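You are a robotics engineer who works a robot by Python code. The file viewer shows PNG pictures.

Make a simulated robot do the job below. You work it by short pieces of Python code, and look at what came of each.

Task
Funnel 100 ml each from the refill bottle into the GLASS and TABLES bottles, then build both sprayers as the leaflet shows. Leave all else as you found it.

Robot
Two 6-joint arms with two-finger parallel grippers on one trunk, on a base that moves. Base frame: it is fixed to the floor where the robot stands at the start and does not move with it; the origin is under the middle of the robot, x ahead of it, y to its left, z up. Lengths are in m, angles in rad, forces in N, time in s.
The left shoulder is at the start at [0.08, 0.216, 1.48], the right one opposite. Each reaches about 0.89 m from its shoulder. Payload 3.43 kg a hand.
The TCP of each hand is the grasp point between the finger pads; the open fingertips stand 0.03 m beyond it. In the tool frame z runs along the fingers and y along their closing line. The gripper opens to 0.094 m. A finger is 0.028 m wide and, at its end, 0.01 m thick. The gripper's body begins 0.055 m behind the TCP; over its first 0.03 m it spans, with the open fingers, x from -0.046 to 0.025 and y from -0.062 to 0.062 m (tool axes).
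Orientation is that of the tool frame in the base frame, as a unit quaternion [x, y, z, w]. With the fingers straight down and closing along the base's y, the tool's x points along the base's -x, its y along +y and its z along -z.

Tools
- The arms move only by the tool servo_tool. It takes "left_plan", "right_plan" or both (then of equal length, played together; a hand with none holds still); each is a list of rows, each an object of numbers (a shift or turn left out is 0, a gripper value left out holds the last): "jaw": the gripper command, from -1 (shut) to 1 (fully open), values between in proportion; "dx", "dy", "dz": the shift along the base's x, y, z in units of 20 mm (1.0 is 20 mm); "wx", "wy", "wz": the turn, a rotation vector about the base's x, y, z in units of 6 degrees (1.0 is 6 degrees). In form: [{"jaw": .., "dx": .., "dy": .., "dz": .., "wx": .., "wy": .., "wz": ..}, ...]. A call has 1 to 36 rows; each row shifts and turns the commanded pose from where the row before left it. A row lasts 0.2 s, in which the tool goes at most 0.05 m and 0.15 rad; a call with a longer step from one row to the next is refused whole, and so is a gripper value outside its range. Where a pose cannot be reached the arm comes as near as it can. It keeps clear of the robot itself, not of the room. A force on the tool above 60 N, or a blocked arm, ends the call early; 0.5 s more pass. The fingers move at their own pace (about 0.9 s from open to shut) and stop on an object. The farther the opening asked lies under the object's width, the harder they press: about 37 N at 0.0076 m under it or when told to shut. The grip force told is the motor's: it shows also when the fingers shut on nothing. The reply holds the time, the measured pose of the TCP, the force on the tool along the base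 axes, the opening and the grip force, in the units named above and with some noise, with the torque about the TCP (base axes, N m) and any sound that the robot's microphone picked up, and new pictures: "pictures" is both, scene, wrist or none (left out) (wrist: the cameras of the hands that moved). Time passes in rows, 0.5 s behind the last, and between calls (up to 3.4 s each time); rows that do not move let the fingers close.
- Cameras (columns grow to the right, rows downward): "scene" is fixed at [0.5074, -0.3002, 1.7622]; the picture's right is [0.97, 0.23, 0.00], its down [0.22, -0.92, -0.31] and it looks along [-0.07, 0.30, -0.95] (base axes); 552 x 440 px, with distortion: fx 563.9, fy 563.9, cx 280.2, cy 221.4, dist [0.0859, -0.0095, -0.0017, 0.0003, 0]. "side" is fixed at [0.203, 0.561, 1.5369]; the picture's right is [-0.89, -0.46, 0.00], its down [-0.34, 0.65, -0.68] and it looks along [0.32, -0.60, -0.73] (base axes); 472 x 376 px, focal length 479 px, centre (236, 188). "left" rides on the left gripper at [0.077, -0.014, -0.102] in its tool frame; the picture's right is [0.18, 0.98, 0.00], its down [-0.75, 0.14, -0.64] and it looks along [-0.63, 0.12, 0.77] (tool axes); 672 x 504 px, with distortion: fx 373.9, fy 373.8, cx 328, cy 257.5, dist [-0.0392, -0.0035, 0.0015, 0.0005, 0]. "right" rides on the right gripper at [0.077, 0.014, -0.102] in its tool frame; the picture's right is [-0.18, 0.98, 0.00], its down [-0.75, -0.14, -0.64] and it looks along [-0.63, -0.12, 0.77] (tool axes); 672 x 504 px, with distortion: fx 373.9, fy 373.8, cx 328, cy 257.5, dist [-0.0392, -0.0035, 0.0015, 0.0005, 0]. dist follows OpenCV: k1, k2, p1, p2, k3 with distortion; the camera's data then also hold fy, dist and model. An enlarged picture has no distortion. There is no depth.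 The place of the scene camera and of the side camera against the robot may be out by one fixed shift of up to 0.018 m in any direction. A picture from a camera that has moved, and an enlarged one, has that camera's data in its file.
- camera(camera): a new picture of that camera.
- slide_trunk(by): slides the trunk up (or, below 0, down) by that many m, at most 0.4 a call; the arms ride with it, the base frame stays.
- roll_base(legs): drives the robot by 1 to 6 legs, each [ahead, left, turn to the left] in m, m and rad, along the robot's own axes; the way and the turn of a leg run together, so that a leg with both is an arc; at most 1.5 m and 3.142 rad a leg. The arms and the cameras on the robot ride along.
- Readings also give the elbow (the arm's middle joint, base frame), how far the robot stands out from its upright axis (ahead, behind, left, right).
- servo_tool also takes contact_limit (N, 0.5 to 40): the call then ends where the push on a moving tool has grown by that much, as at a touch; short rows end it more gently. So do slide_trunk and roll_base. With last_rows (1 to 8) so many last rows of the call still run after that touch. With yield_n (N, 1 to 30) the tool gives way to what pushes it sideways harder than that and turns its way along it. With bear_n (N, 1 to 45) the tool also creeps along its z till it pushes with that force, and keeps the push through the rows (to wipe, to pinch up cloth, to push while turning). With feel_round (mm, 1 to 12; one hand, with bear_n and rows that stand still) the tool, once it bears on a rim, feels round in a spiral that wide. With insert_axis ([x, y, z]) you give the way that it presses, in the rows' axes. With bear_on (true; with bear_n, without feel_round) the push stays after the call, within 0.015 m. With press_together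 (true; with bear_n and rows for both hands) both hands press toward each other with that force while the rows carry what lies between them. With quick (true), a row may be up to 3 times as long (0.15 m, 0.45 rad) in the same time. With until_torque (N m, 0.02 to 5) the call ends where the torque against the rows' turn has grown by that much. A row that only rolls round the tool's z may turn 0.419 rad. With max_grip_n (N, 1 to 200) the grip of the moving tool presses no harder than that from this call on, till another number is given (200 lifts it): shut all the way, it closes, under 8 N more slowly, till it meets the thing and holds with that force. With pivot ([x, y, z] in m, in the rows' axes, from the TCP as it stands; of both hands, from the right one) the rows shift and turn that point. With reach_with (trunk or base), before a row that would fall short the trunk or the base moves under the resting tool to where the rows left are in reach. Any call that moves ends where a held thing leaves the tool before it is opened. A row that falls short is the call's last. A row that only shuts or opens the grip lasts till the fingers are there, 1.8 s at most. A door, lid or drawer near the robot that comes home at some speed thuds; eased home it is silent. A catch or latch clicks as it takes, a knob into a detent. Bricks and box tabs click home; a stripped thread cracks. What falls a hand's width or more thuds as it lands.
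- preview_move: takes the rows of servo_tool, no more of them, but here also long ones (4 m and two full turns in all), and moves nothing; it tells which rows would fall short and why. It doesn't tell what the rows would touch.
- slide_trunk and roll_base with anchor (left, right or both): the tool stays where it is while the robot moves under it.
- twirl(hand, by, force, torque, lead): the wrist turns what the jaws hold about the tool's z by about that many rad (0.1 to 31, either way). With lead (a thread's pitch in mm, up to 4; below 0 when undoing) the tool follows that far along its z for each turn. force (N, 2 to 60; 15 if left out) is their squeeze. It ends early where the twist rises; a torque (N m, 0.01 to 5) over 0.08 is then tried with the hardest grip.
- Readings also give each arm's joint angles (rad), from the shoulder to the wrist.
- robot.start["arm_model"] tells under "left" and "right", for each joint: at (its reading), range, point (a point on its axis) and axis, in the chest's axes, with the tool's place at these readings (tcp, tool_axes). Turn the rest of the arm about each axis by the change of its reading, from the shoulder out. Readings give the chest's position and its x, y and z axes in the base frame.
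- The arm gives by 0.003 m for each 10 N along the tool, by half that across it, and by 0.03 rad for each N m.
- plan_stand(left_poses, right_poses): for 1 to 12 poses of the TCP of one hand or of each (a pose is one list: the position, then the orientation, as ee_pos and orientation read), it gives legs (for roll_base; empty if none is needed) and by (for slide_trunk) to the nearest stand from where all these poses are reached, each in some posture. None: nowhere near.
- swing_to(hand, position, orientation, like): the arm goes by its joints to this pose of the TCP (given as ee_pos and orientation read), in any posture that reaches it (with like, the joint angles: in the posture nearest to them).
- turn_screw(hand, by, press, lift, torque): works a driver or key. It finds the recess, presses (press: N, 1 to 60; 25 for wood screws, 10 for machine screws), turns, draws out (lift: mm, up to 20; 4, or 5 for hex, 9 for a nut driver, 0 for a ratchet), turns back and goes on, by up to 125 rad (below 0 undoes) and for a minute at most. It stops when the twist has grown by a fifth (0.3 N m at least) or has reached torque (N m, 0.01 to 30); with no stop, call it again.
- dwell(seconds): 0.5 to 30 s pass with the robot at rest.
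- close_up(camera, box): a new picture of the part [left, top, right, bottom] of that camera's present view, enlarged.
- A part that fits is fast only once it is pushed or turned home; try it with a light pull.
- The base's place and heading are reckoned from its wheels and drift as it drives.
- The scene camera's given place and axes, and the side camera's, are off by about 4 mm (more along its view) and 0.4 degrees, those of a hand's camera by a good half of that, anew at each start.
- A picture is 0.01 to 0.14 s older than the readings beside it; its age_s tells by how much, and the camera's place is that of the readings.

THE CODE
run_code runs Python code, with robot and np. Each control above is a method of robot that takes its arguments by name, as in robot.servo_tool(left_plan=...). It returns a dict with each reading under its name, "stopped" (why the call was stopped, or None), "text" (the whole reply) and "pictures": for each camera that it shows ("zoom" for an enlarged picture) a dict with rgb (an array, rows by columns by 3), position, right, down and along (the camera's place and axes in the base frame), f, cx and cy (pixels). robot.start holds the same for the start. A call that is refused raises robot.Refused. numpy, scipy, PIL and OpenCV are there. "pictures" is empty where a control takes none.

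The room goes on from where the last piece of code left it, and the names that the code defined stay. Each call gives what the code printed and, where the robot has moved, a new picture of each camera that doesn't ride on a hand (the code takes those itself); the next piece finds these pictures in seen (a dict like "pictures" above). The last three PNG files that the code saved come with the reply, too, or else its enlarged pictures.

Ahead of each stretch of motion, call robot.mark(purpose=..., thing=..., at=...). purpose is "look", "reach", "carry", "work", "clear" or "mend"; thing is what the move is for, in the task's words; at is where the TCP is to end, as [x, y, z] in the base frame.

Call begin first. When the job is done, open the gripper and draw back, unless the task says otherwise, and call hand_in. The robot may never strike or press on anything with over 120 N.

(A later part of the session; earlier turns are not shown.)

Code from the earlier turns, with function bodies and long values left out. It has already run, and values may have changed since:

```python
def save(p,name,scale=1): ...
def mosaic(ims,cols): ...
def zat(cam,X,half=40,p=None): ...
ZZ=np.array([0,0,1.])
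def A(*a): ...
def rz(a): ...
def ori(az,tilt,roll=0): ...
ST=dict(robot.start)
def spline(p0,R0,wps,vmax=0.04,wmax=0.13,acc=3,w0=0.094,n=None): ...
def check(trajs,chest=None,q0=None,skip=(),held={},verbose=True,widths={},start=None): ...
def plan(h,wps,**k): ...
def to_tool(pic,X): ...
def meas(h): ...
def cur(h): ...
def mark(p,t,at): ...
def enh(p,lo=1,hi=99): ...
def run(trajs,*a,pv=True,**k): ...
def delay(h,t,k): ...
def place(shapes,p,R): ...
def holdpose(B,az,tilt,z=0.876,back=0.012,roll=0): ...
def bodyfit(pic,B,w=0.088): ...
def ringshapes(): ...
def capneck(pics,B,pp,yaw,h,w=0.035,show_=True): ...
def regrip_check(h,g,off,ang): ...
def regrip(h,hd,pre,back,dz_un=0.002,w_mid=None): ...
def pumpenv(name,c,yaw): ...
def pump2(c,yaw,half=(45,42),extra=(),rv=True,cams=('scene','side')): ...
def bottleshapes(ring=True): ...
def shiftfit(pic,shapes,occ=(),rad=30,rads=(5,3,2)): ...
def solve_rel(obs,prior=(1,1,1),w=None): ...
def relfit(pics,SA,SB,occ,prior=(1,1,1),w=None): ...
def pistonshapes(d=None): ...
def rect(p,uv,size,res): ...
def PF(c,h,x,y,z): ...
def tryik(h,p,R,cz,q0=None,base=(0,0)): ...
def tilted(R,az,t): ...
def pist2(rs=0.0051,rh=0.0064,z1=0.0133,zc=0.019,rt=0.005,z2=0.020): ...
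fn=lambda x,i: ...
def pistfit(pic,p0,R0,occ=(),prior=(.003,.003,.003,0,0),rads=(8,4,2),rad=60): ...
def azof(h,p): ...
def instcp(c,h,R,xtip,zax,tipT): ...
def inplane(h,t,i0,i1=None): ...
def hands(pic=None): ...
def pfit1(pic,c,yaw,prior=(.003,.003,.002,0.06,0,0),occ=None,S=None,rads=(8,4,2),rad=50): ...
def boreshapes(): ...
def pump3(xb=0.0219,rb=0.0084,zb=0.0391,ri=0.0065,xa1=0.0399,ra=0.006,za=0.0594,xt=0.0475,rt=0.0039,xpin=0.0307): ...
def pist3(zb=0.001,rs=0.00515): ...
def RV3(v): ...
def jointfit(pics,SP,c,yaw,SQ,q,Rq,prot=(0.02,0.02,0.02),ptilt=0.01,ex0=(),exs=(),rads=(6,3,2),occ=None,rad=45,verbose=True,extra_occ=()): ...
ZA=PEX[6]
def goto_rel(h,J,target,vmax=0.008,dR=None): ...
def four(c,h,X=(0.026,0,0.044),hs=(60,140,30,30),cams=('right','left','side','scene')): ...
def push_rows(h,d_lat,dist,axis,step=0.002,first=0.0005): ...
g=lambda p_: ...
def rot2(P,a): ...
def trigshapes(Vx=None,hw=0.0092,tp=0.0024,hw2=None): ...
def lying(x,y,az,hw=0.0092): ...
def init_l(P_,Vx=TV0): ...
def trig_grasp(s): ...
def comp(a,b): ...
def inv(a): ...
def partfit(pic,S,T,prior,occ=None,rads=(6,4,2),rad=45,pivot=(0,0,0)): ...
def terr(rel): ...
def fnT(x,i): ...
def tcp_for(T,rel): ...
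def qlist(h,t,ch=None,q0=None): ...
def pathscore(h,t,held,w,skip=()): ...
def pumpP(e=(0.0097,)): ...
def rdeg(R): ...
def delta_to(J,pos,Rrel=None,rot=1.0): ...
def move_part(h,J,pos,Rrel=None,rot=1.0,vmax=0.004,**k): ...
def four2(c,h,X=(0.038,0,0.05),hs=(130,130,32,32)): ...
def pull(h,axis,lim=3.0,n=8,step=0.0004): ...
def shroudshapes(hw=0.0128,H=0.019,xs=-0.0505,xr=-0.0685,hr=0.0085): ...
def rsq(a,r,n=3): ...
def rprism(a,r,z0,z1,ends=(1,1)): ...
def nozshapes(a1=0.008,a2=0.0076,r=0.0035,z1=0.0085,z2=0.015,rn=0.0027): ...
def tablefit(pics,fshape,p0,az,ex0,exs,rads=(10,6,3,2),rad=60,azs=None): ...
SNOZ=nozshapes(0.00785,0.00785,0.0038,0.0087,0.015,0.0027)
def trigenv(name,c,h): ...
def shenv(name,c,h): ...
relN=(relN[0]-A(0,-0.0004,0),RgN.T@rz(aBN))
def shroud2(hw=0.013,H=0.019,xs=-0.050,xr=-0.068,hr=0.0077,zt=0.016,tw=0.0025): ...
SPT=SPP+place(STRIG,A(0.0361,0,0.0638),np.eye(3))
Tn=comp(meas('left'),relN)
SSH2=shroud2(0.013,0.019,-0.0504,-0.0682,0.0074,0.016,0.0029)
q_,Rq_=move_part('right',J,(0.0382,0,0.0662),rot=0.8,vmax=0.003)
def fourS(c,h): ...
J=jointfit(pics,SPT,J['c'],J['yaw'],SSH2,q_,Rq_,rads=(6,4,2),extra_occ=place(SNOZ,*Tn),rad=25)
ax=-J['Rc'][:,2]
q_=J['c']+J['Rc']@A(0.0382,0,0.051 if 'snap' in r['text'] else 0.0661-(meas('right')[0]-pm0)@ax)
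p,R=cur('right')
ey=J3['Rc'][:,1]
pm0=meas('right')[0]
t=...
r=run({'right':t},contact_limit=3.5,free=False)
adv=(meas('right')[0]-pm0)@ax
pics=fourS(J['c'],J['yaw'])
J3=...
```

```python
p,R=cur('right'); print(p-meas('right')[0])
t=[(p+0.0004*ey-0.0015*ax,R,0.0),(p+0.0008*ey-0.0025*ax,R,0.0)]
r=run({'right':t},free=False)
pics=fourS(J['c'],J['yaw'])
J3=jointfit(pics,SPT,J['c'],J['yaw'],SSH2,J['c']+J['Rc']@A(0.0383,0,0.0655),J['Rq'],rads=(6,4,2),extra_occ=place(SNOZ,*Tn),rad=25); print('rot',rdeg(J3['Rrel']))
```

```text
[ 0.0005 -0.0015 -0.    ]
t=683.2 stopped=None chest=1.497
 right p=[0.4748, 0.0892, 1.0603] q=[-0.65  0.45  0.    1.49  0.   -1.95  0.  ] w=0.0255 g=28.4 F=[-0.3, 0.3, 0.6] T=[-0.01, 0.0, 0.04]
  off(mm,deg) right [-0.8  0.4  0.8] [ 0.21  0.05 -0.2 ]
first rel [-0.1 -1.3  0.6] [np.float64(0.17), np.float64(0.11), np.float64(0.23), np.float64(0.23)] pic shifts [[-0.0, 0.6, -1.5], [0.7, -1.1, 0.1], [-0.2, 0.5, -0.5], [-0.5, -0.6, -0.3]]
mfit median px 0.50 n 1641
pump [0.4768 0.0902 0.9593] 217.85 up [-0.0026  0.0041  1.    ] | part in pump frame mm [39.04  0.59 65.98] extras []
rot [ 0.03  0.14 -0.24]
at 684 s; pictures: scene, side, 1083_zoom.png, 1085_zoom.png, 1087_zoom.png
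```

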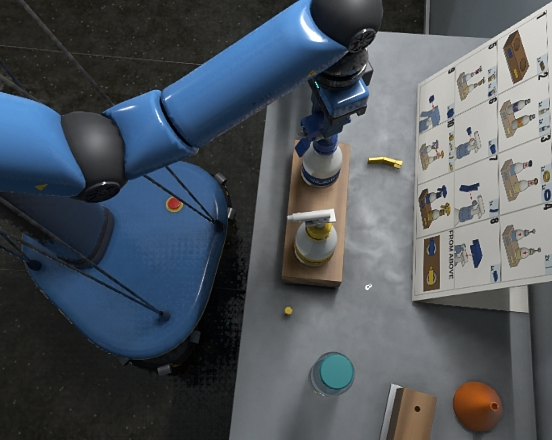

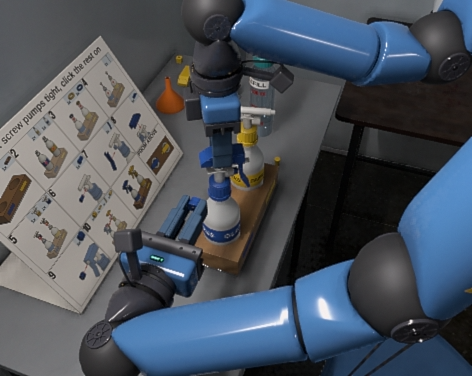

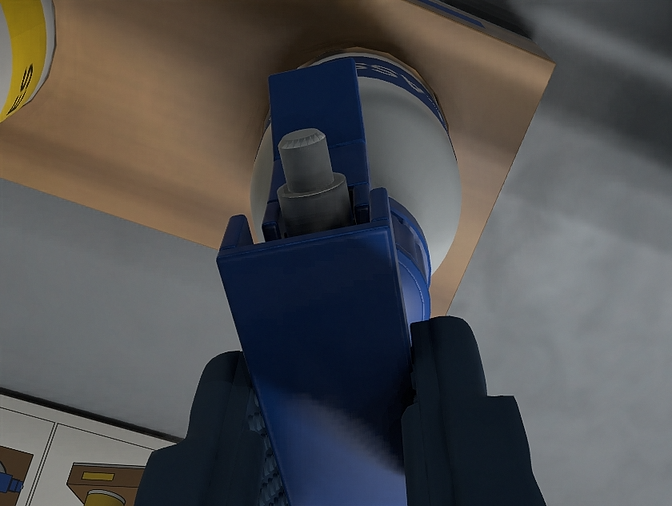

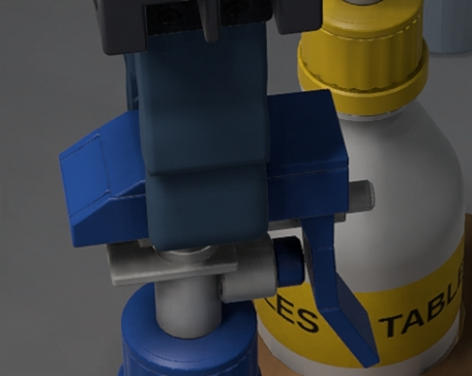

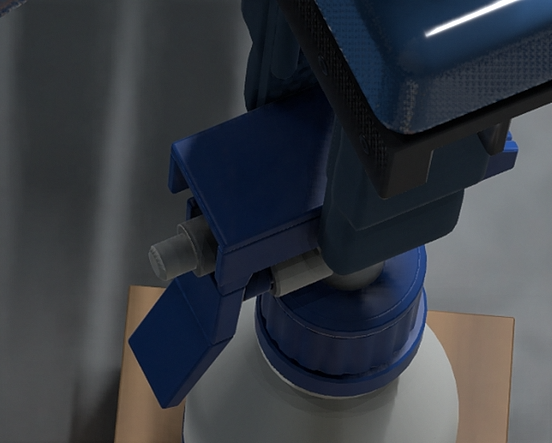

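```python
pm0=meas('right')[0]
t=push_rows('right',J3['Rc']@A(-0.0007,-0.0005,0),0.007,ax,step=0.0017)
r=run({'right':t},contact_limit=3.5,free=False)
if not r['stopped']:
    t=push_rows('right',A(0,0,0),0.0145,ax,step=0.0018,first=0.0015)
    r=run({'right':t+[t[-1]]},contact_limit=14,free=False)
adv=(meas('right')[0]-pm0)@ax; print('adv',adv)
pics=fourS(J['c'],J['yaw'])
q_=J['c']+J['Rc']@A(0.0382,0,0.051 if 'snap' in r['text'] else 0.066-adv)
J3=jointfit(pics,SPT,J['c'],J['yaw'],SSH2,q_,J['Rq'],rads=(6,4,2),extra_occ=place(SNOZ,*Tn),rad=25); print('rot',rdeg(J3['Rrel'])); save(mosaic(J3['views'],2),'a.png')
```

```text
t=689.3 stopped=None chest=1.497
 right p=[0.4765, 0.0888, 1.0532] q=[-0.66  0.45  0.    1.47  0.   -1.93  0.  ] w=0.0255 g=29.2 F=[0.1, 0.0, 0.0] T=[-0.01, -0.01, 0.0]
  off(mm,deg) right [ 0.6 -0.8  0.7] [ 0.17  0.16 -0.2 ]
t=691.9 stopped=None chest=1.497
 right p=[0.4748, 0.0893, 1.0459] q=[-0.66  0.44  0.    1.45  0.   -1.9   0.  ] w=0.0255 g=28.7 F=[-0.6, -0.8, 14.6] T=[0.05, -0.05, 0.01]
 heard: snap
  off(mm,deg) right [-1.1 -0.2  7.9] [ 0.32 -0.27 -0.2 ]
adv 0.014399143235204097
first rel [ 0.2 -0.3  0.4] [np.float64(0.31), np.float64(0.29), np.float64(0.15), np.float64(0.39)] pic shifts [[1.2, 0.9, -2.1], [1.5, -0.8, 0.3], [0.4, 1.0, -0.7], [0.0, 0.1, 0.0]]
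mfit median px 0.49 n 1228
pump [0.4775 0.0909 0.9595] 218.02 up [-0.0013  0.0105  0.9999] | part in pump frame mm [38.25 -0.24 50.93] extras []
rot [-0.39  0.78 -0.5 ]
at 693 s; pictures: scene, side, a.png
```

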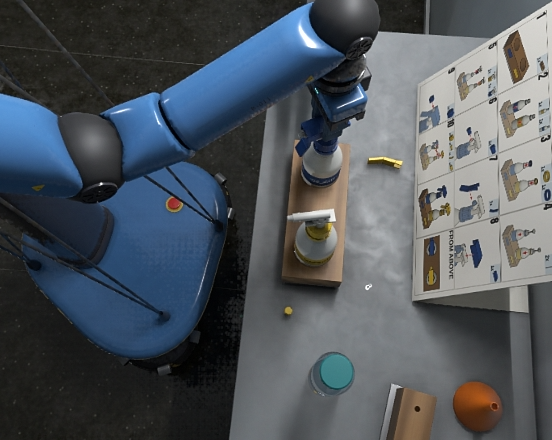

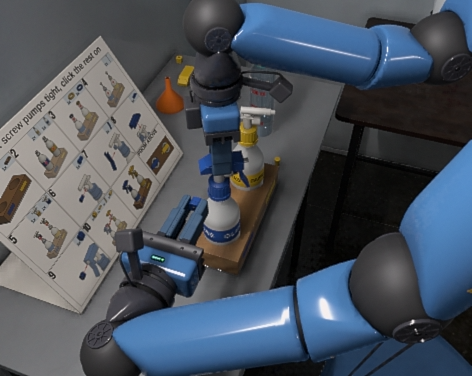

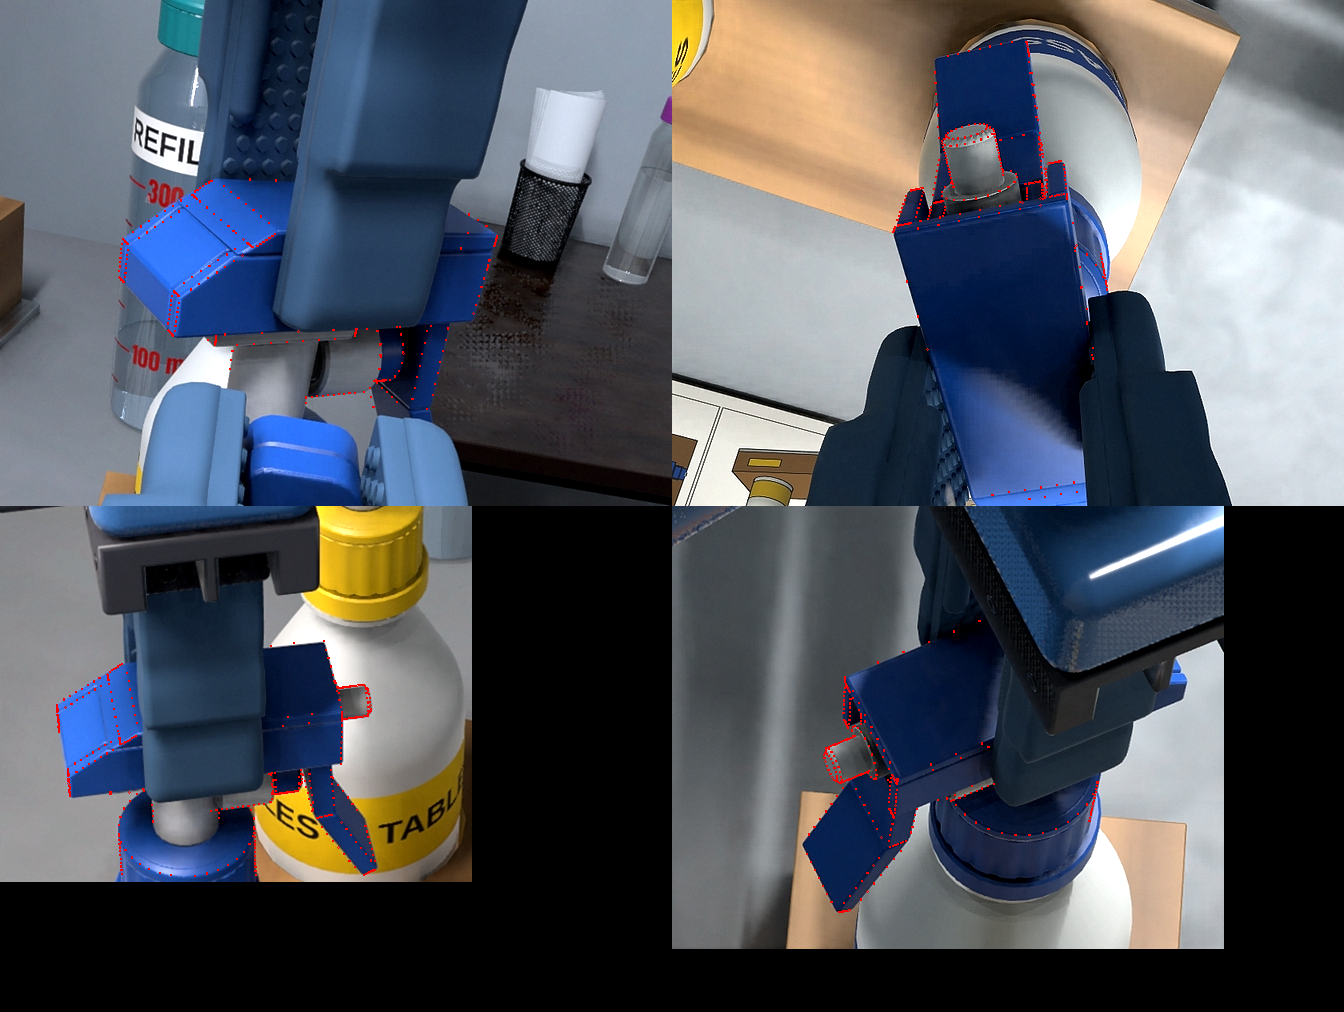

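```python
p,R=cur('right'); pm0=meas('right')[0]; d0=(p-pm0)@ax; print(d0)
t=[(p-ax*s,R,0.0) for s in (0.003,0.006,0.008,0.009,0.0098,0.0098,0.0098,0.0098)]
r=run({'right':t},free=False); print('rose',-(meas('right')[0]-pm0)@ax)
pics=fourS(J3['c'],J3['yaw'])
J4=jointfit(pics,SPT,J3['c'],J3['yaw'],SSH2,J3['q'],J3['Rq'],rads=(6,4,2),extra_occ=place(SNOZ,*Tn),rad=25); print('rot',rdeg(J4['Rrel']))
```

```text
0.007936442216962995
t=698.3 stopped=None chest=1.495
 right p=[0.4752, 0.09, 1.0487] q=[-0.66  0.45  0.    1.46  0.   -1.92  0.  ] w=0.0255 g=28.7 F=[0.3, 0.4, -2.0] mean=[0.36, -0.08, -1.68] T=[-0.01, -0.02, 0.0]
  off(mm,deg) right [-0.7  0.4  0.9] [ 0.17  0.16 -0.31]
rose 0.0028018090988274316
first rel [ 0.3 -0.4 -0.4] [np.float64(0.09), np.float64(0.13), np.float64(0.23), np.float64(0.21)] pic shifts [[0.1, -0.6, 1.5], [2.5, -0.2, 0.7], [-0.1, -1.3, 1.1], [-1.3, 0.5, 0.3]]
mfit median px 0.49 n 1239
pump [0.4771 0.0904 0.9623] 217.94 up [0.0043 0.0136 0.9999] | part in pump frame mm [38.28 -0.2  50.8 ] extras []
rot [-0.25  0.78 -0.55]
at 699 s; pictures: scene, side, 1107_zoom.png, 1109_zoom.png, 1111_zoom.png
```

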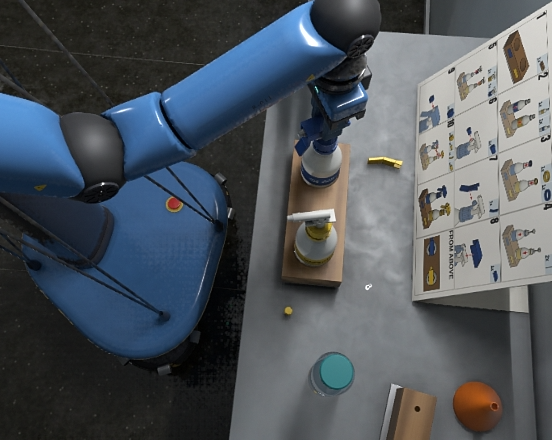

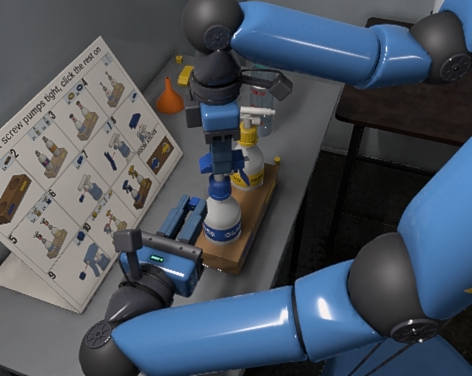

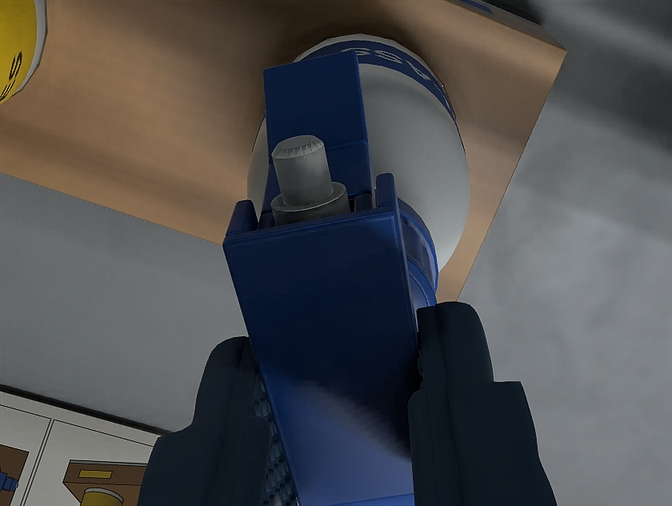

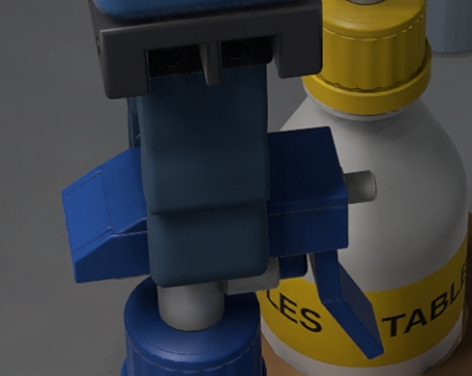

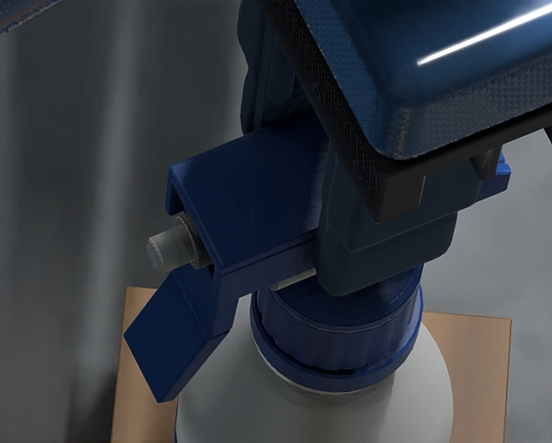

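```python
p,R=cur('right'); cB4=J4['c'].copy(); cB4[2]=0.9595; hB4=J4['yaw']
inT=to_tool(pics[1],J4['c']+J4['x'][15:18]); print('cap bottom in tool',inT)
pd=p-ZZ*0.003
pc=pd+R@A(inT[0],inT[1]+0.0008,0); pc[2]=pd[2]-(inT[2]-0.0345); print(pd,pc)
t1=[(p-ZZ*0.002,R,0.0),(pd,R,0.0),(pd,R,0.047)]+spline(pd,R,[(pc,R,0.045)],w0=0.047,vmax=0.014,acc=2)
mark('reach','blue pump (turn and steady it)',pc)
r=run({'right':t1},free=False)
zr=zat('right',PF(cB4,hB4,0.01,0,0.04),170)
SPS=SPT+place(SSH2,A(0.03825,0,0.0509),np.eye(3))
c1,h1,v=pfit1(zr,cB4,hB4,S=SPS); print(c1,h1,to_tool(zr,c1),to_tool(zr,PF(c1,h1,0,0,0.012))); save(v,'a.png')
```

```text
cap bottom in tool [-0.0018 -0.0011  0.0866]
[0.4759 0.0896 1.0448] [0.4775 0.0904 0.9927]
t=702.5 stopped=None chest=1.495
 right p=[0.4773, 0.0922, 0.9936] q=[-0.66  0.43  0.    1.32  0.   -1.75 -0.  ] w=0.0453 g=0.0 F=[-0.3, -0.4, -0.1] T=[0.01, 0.0, 0.0]
  off(mm,deg) right [-0.2  1.8  0.9] [ 0.03 -0.13  0.27]
mfit median px 0.55 n 278
[0.4764 0.0882 0.9589] 217.57290943467837 [ 0.0025 -0.001   0.0362] [ 0.0026 -0.001   0.0242]
at 703 s; pictures: scene, side, a.png
```

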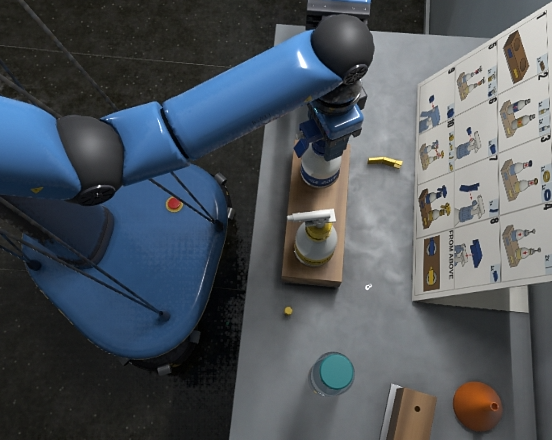

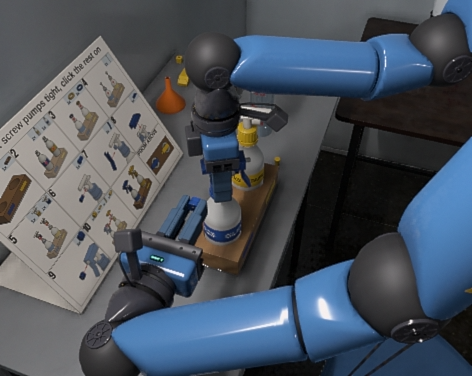

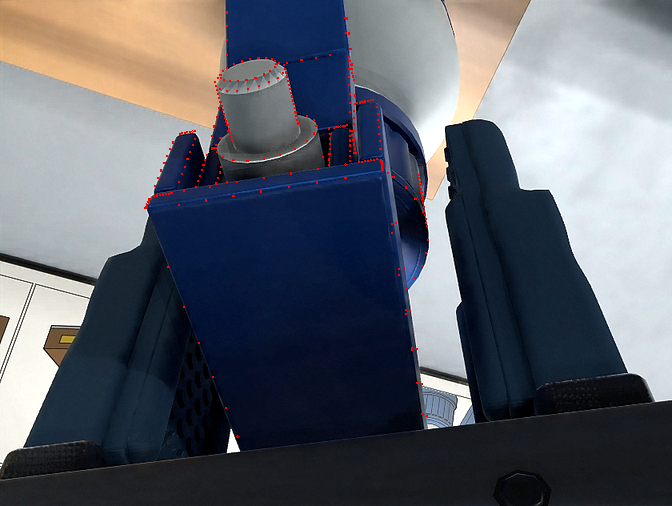

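```python
p,R=cur('right'); pc=p+R@A(0.0022,-0.0002,0.001)
r=run({'right':[(pc,R,0.040),(pc,R,0.0)]},free=False,max_grip_n=200)
HU=98.25; turn=HU-h1
v=np.array([.3,.65]+[1]*13+[.65,.3]); s=np.cumsum(v)/v.sum()
tR=[(pc,R@rz(-turn*k),0.0) for k in s]
cB5=A(pc[0],pc[1],0.9592)
Rn=np.c_[A(0,1,0),A(0,0,1),A(1,0,0)]
RinsN=ori(HU-180,90,180); PpN=PF(cB5,HU,0.0545,0,0.0595)-RinsN@relN[0]
tL=plan('left',[(PpN,RinsN)],vmax=0.008,acc=2); tL=delay('left',tL,len(tR)-len(tL))
q,st=check({'left':tL,'right':tR},widths={'left':0.016,'right':0.034},skip=('bpump','bpump2','bpump3','bpumpt','bpumpt2'))
mark('work','GLASS sprayer (turn its head as the leaflet shows)',pc)
r=run({'left':tL,'right':tR})
def fourN(c,h,cams=('left','right','side','scene')):
    Xw=PF(c,h,0.05,0,0.0595); return [zat(k,Xw,s_) for k,s_ in zip(cams,(85,130,25,30))]
pics=fourN(cB5,HU); save(mosaic([enh(z_)['rgb'] for z_ in pics],2),'a.png')
```

```text
t=707.5 stopped=None chest=1.495
 right p=[0.4752, 0.0902, 0.9953] q=[-0.66  0.42  0.    1.32  0.   -1.76  0.  ] w=0.0344 g=37.4 F=[-0.9, -0.4, 0.8] T=[-0.01, -0.02, 0.03]
  off(mm,deg) right [-0.7  1.3  3.6] [-0.01 -0.02  0.05]
rows 17 {'left': {'err': 0.0, 'dq': 0.02, 'marg': 0.09, 'err_i': 16, 'dq_i': 13, 'j': (5, 11)}, 'right': {'err': 0.0, 'dq': 0.14, 'marg': 0.26, 'err_i': 16, 'dq_i': 2, 'j': (5, 16)}} armarm (0.0322, 'leftfinger', 'rightbody', 0)
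  near: [('r', 'Gneck', 0.0011, 'finger', 4), ('r', 'Gfl', 0.0035, 'finger', 0), ('r', 'Gsh', 0.0264, 'finger', 4), ('r', 'Gbody', 0.0434, 'finger', 3), ('l', 'Gneck', 0.0515, 'finger', 16), ('l', 'Gfl', 0.0607, 'finger', 16), ('l', 'Gsh', 0.0767, 'finger', 16)]
  q: {'left': array([ 0.44,  0.16,  0.  ,  1.13,  1.49, -1.85,  1.27]), 'right': array([-0.66,  0.42,  0.  ,  1.32, -0.  , -1.75,  2.08])}
t=711.4 stopped=None chest=1.495
 left p=[0.463, 0.1775, 1.0199] q=[ 0.44  0.17  0.    1.12  1.48 -1.86  1.28] w=0.0155 g=28.2 F=[0.0, 0.6, -0.3] T=[0.0, -0.02, 0.03]
 right p=[0.4761, 0.091, 0.9946] q=[-0.66  0.42  0.    1.33  0.   -1.74  2.08] w=0.0344 g=36.9 F=[0.1, 2.2, 3.0] T=[0.28, -0.2, 0.09]
  off(mm,deg) left [ 0.1 -0.3  1.1] [ 0.04  0.29 -0.28]
  off(mm,deg) right [0.2 2.1 2.9] [ 0.63 -0.39 -0.14]
at 713 s; pictures: scene, side, a.png
```

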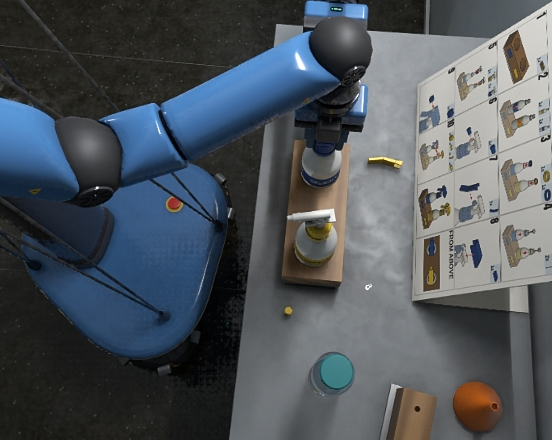

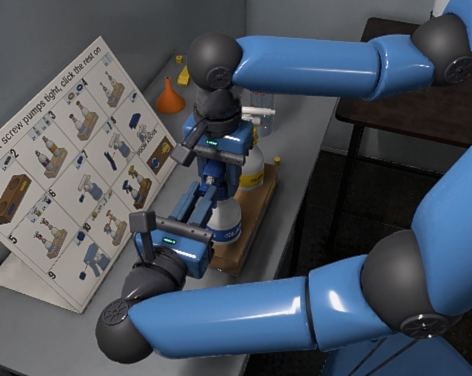

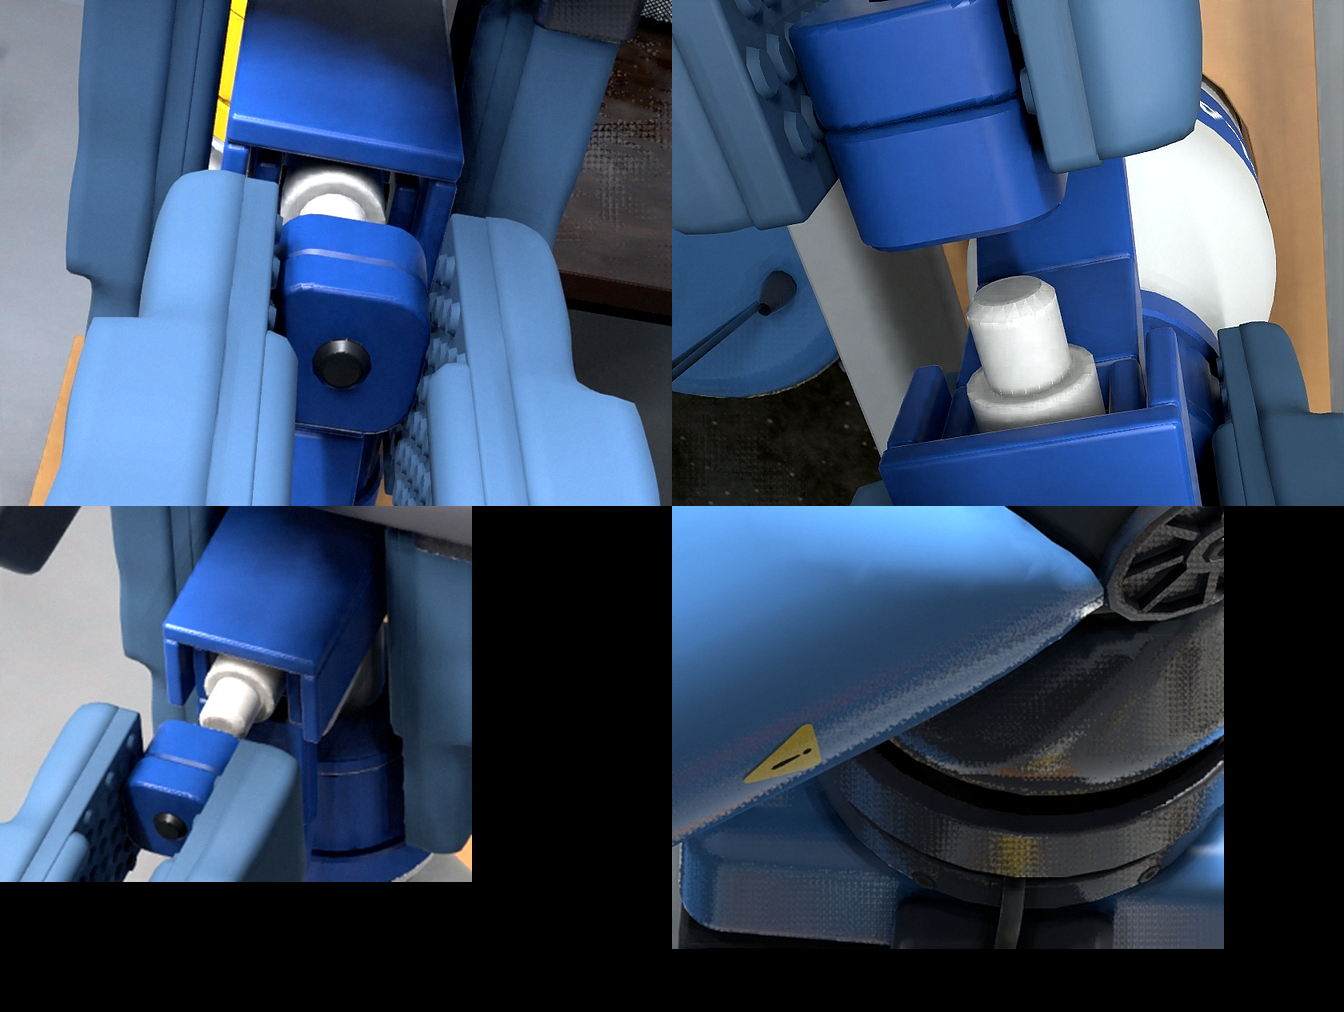

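```python
Tn=comp(meas('left'),relN)
J=jointfit(pics[:3],SPS,cB5+A(0,0.001,0),HU,lambda e:nozshapes(e[0],e[0],*e[1:]),Tn[0],Tn[1],ex0=(0.00785,0.0038,0.0087,0.015,0.0027),exs=(.0002,.0003,.0003,.0003,.0002),rads=(8,5,3,2),rad=50,ptilt=0.015)
print('axes',np.round(J['Rrel'],3)); save(mosaic(J['views'],2),'a.png')
```

```text
first rel [-1.   2.   0.6] [np.float64(0.28), np.float64(0.22), np.float64(0.24)] pic shifts [[1.0, 0.8, -1.5], [-0.2, -0.0, 0.0], [-0.1, -0.1, 0.0]]
mfit median px 0.52 n 906
pump [0.4758 0.0898 0.9591] 98.18 up [0.0041 0.0081 1.    ] | part in pump frame mm [55.53  1.06 61.53] extras [ 7.82  3.67  8.46 14.54  2.75]
axes [[-0.003 -0.013  1.   ]
 [-1.     0.003 -0.003]
 [-0.003 -1.    -0.013]]
at 713 s; pictures: a.png
```

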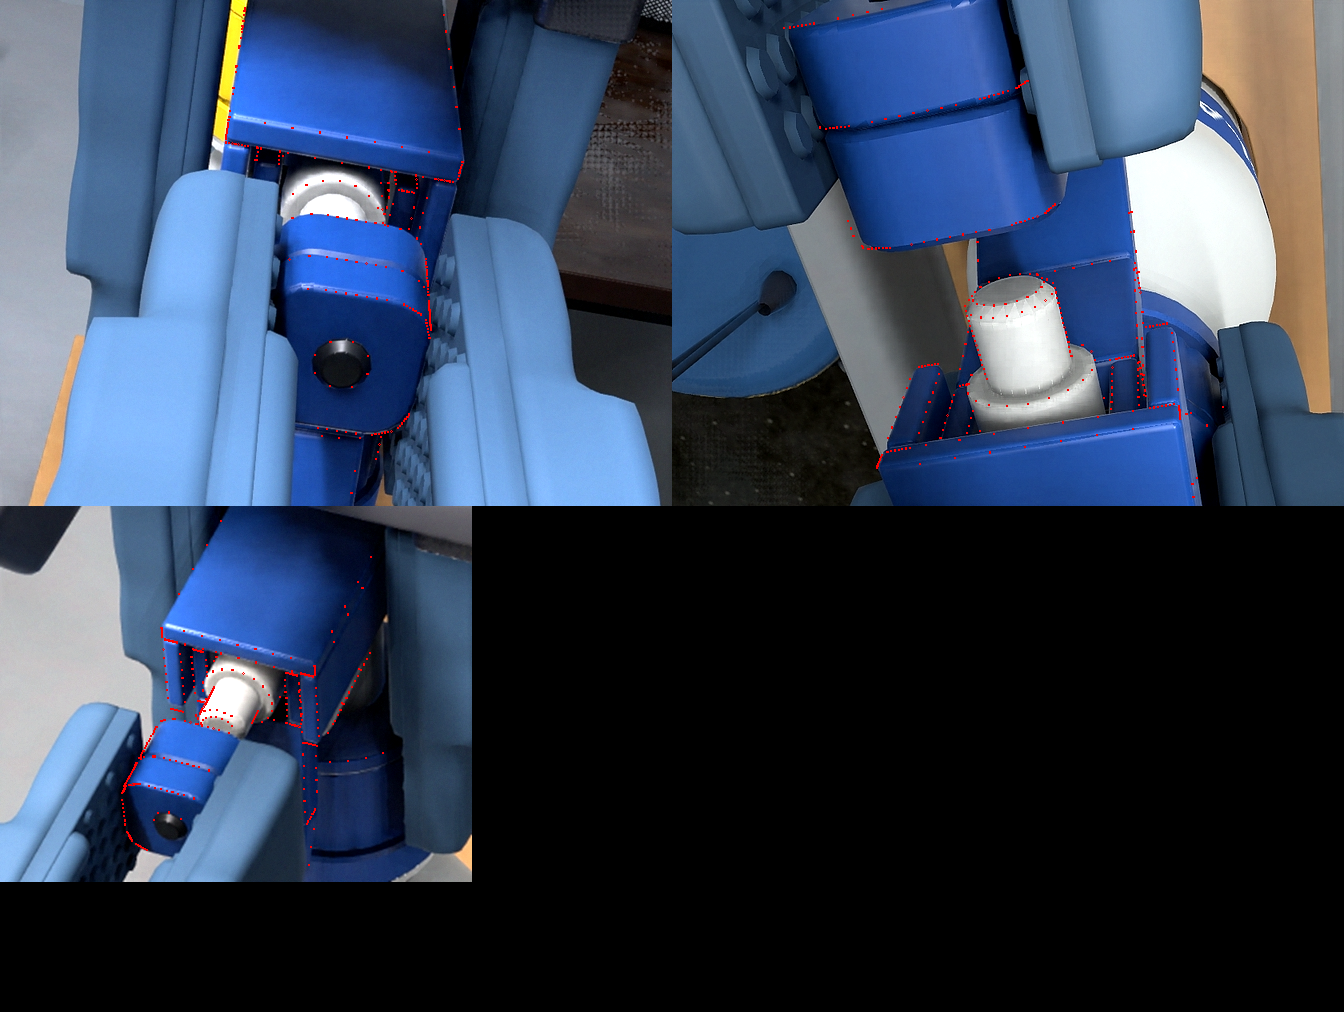

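```python
SNOZ=nozshapes(0.00782,0.00782,0.0037,0.0085,0.0146,0.00275); RN0=np.round(J['Rrel'])
q_,Rq_=move_part('left',J,(0.0497,0,ZA),Rrel=RN0,rot=0.6,vmax=0.003)
pics=fourN(J['c'],J['yaw'],('left','right','side'))
J=jointfit(pics,SPS,J['c'],J['yaw'],SNOZ,q_,Rq_,rads=(8,5,3,2),rad=40,ptilt=0.015)
print('rot',rdeg(J['Rrel']@RN0.T)); save(mosaic(J['views'],2),'a.png')
```

```text
t=717.3 stopped=None chest=1.495
 left p=[0.464, 0.1732, 1.0176] q=[ 0.42  0.16  0.    1.12  1.48 -1.83  1.27] w=0.0155 g=27.6 F=[0.2, -0.1, 1.1] T=[0.06, 0.01, 0.0]
  off(mm,deg) left [-0.7  1.2  0.3] [-0.19  0.01  0.29]
first rel [-0.2 -1.  -1.7] [np.float64(0.07), np.float64(0.16), np.float64(0.1)] pic shifts [[2.1, 0.3, -0.3], [-0.2, -0.0, 0.0], [0.0, -0.1, 0.1]]
mfit median px 0.50 n 877
pump [0.4763 0.0895 0.9596] 98.22 up [0.0021 0.009  1.    ] | part in pump frame mm [49.41 -0.02 57.67] extras []
rot [-0.27 -0.04  0.14]
at 718 s; pictures: scene, side, a.png
```

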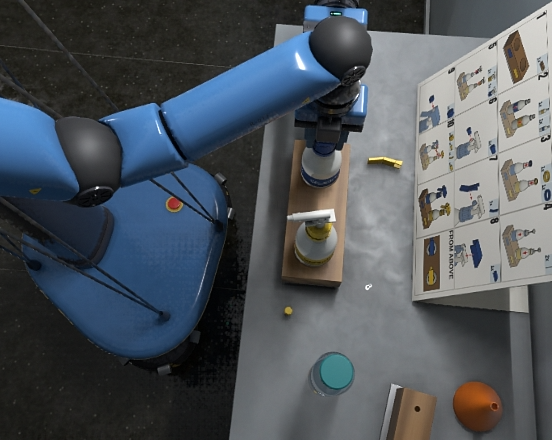

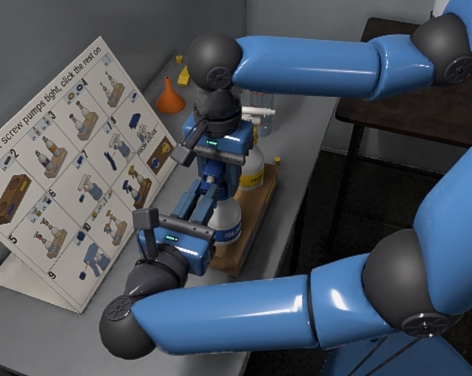

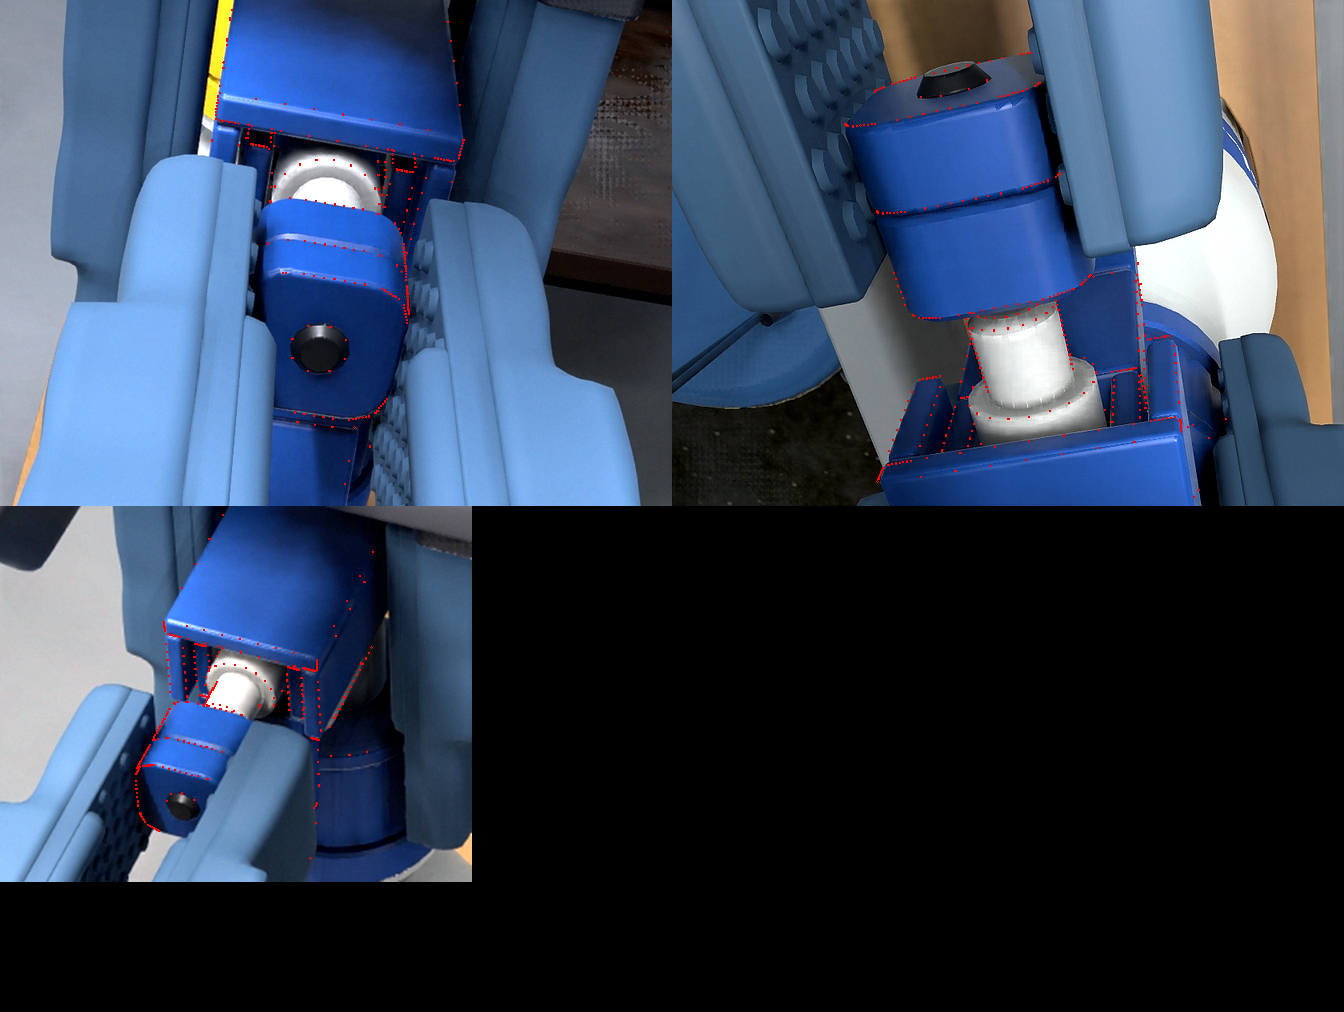

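```python
q_,Rq_=move_part('left',J,(0.0490,0,ZA-0.0003),Rrel=RN0,rot=0.0,vmax=0.002)
pics=fourN(J['c'],J['yaw'],('left','right','side'))
J=jointfit(pics,SPS,J['c'],J['yaw'],SNOZ,q_,Rq_,rads=(8,5,3,2),rad=40,ptilt=0.015)
e=A(0,0,ZA)-J['rel']*A(0,1,1); print('err',e*1000)
if np.linalg.norm(e)<0.0008:
    ax=-J['Rc'][:,0]; pm0=meas('left')[0]; ph0=meas('right')[0]
    mark('work','blue nozzle',cur('left')[0]+0.0095*ax)
    t=push_rows('left',J['Rc']@e*0.7,J['rel'][0]-0.03975+0.008,ax,step=0.0016)
    r=run({'left':t+[t[-1]]},contact_limit=11,free=False); print(ST['right_force'],'adv',(meas('left')[0]-pm0)@ax,'holder moved',(meas('right')[0]-ph0)@ax)
    pics=fourN(J['c'],J['yaw'],('left','right','side'))
    J3=jointfit(pics,SPS,J['c'],J['yaw'],SNOZ,J['c']+J['Rc']@A(0.0402 if 'snap' in r['text'] else 0.047,0,ZA),J['Rq'],rads=(8,5,3,2),rad=40,ptilt=0.015); print('rot',rdeg(J3['Rrel']@RN0.T)); save(mosaic(J3['views'],2),'a.png')
```

```text
t=722.4 stopped=None chest=1.495
 left p=[0.4641, 0.1724, 1.0186] q=[ 0.42  0.16  0.    1.13  1.48 -1.83  1.28] w=0.0155 g=27.2 F=[-0.8, 0.1, -0.7] T=[0.01, -0.02, 0.03]
  off(mm,deg) left [-0.7  0.8 -0.2] [-0.08  0.02  0.28]
first rel [-0.8 -0.4  0.6] [np.float64(0.03), np.float64(0.17), np.float64(0.14)] pic shifts [[-0.1, 0.5, -1.1], [0.6, -0.5, 0.2], [-0.5, 0.1, -0.3]]
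mfit median px 0.51 n 846
pump [0.4761 0.0889 0.9597] 98.12 up [0.0038 0.0104 0.9999] | part in pump frame mm [49.04  0.59 59.27] extras []
err [ 0.     -0.589   0.1814]
t=726.0 stopped=stopped in row 11 (left hand): the force on the tool changed by as much as was asked; the commanded pose now lies on the row's line, as far along as the tool got chest=1.497
 left p=[0.4662, 0.163, 1.0185] q=[ 0.4   0.15  0.    1.14  1.5  -1.81  1.28] w=0.0155 g=28.2 F=[-1.1, 0.9, 2.3] T=[-0.09, -0.02, 0.01]
 stopped in row 11 (left hand): the force on the tool changed by as much as was asked; the commanded pose now lies on the row's line, as far along as the tool got
  off(mm,deg) left [-1.4  8.4 -0.6] [-0.3  -0.11  0.17]
[1.0, 0.3, 0.5] adv 0.009601002484946448 holder moved 0.0024351924452727307
first rel [-0.8  1.2  4. ] [np.float64(1.03), np.float64(1.82), np.float64(2.45)] pic shifts [[1.2, -0.4, 1.0], [0.9, -2.2, 1.1], [-0.2, -2.1, 1.7]]
mfit median px 0.57 n 480
pump [0.4765 0.0875 0.9609] 97.92 up [ 0.0026 -0.0021  1.    ] | part in pump frame mm [48.35  0.42 62.67] extras []
rot [-0.68  1.99  0.83]
at 727 s; pictures: scene, side, a.png
```

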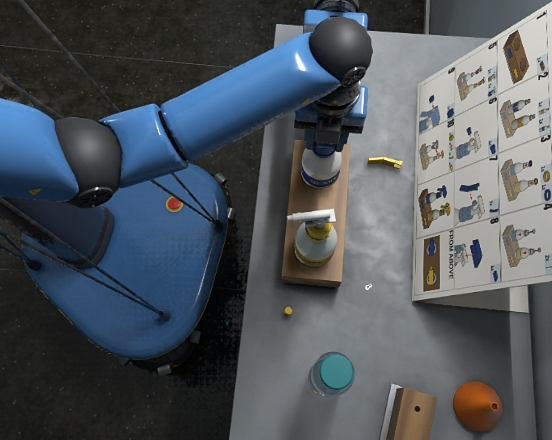

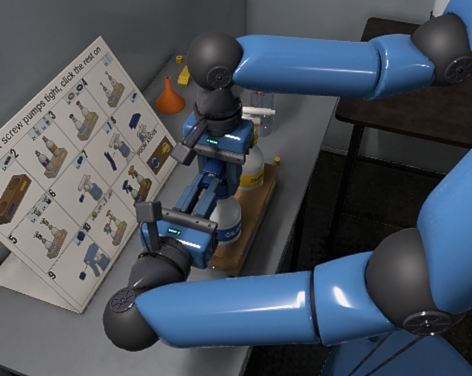

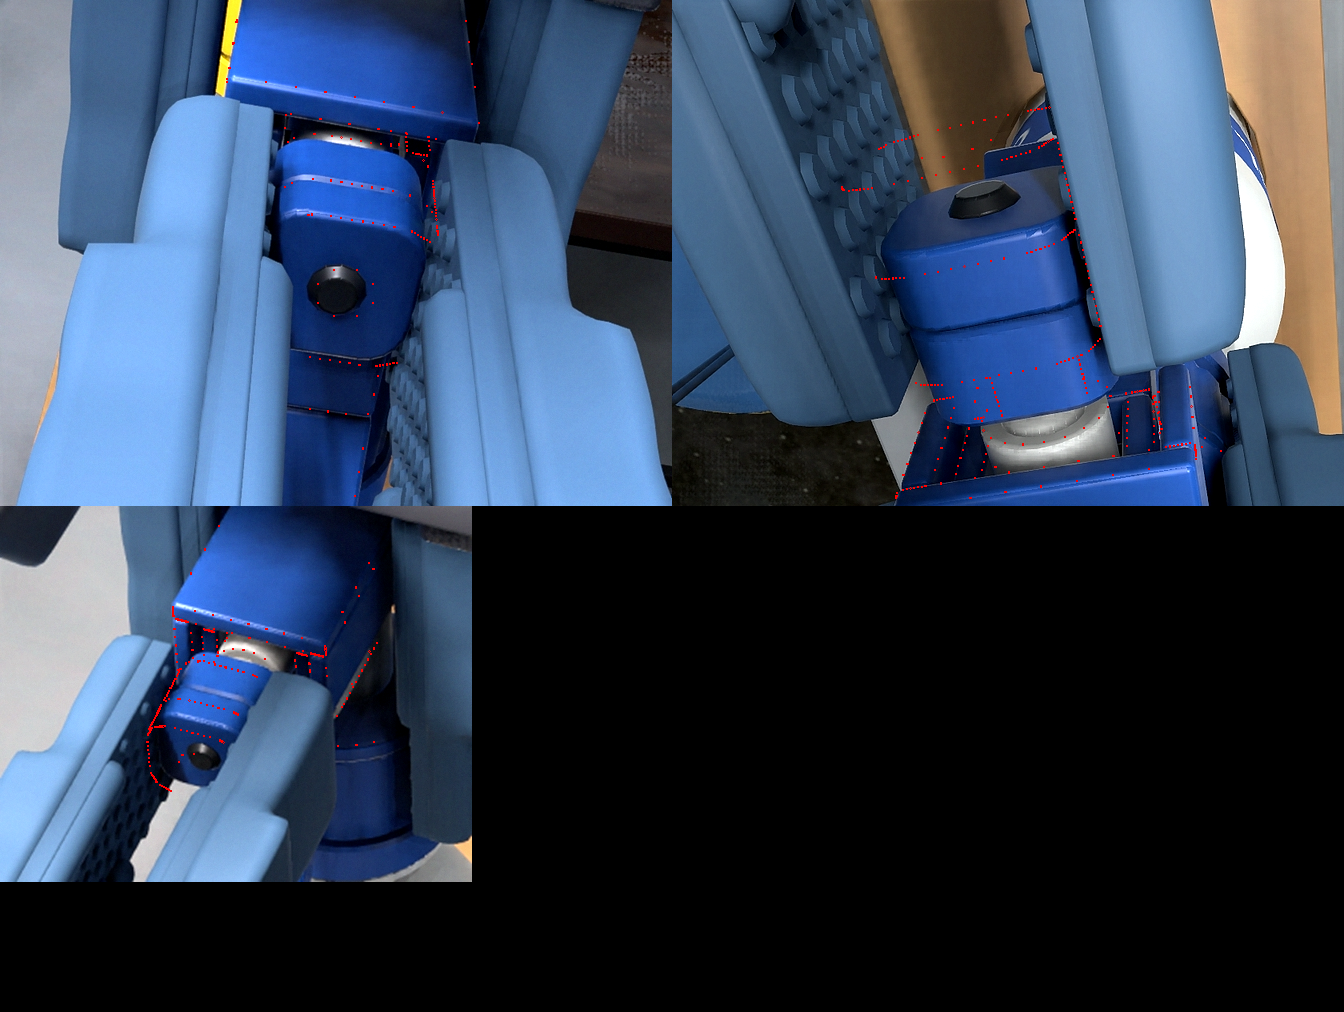

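```python
J3=jointfit(pics,SPS,J3['c'],J3['yaw'],SNOZ,J3['c']+J3['Rc']@A(0.042,0,ZA),J['Rq'],rads=(8,5,3,2),rad=25,ptilt=0.015); print('rot',rdeg(J3['Rrel']@RN0.T)); save(mosaic(J3['views'],2),'a.png')
print(to_tool(pics[0],J3['q']+J3['x'][12:15]),relN[0])
```

```text
first rel [-0.5  1.8  0.3] [np.float64(0.15), np.float64(0.14), np.float64(0.17)] pic shifts [[0.7, 0.3, -0.6], [0.3, -0.6, 0.3], [-0.7, -0.8, 0.3]]
mfit median px 0.51 n 610
pump [0.476  0.0865 0.9613] 97.43 up [0.0048 0.0109 0.9999] | part in pump frame mm [43.68  0.05 60.05] extras []
rot [-1.41  0.19  1.23]
[ 0.001  -0.0005  0.0332] [-0.0001 -0.0001  0.0353]
at 727 s; pictures: a.png
```

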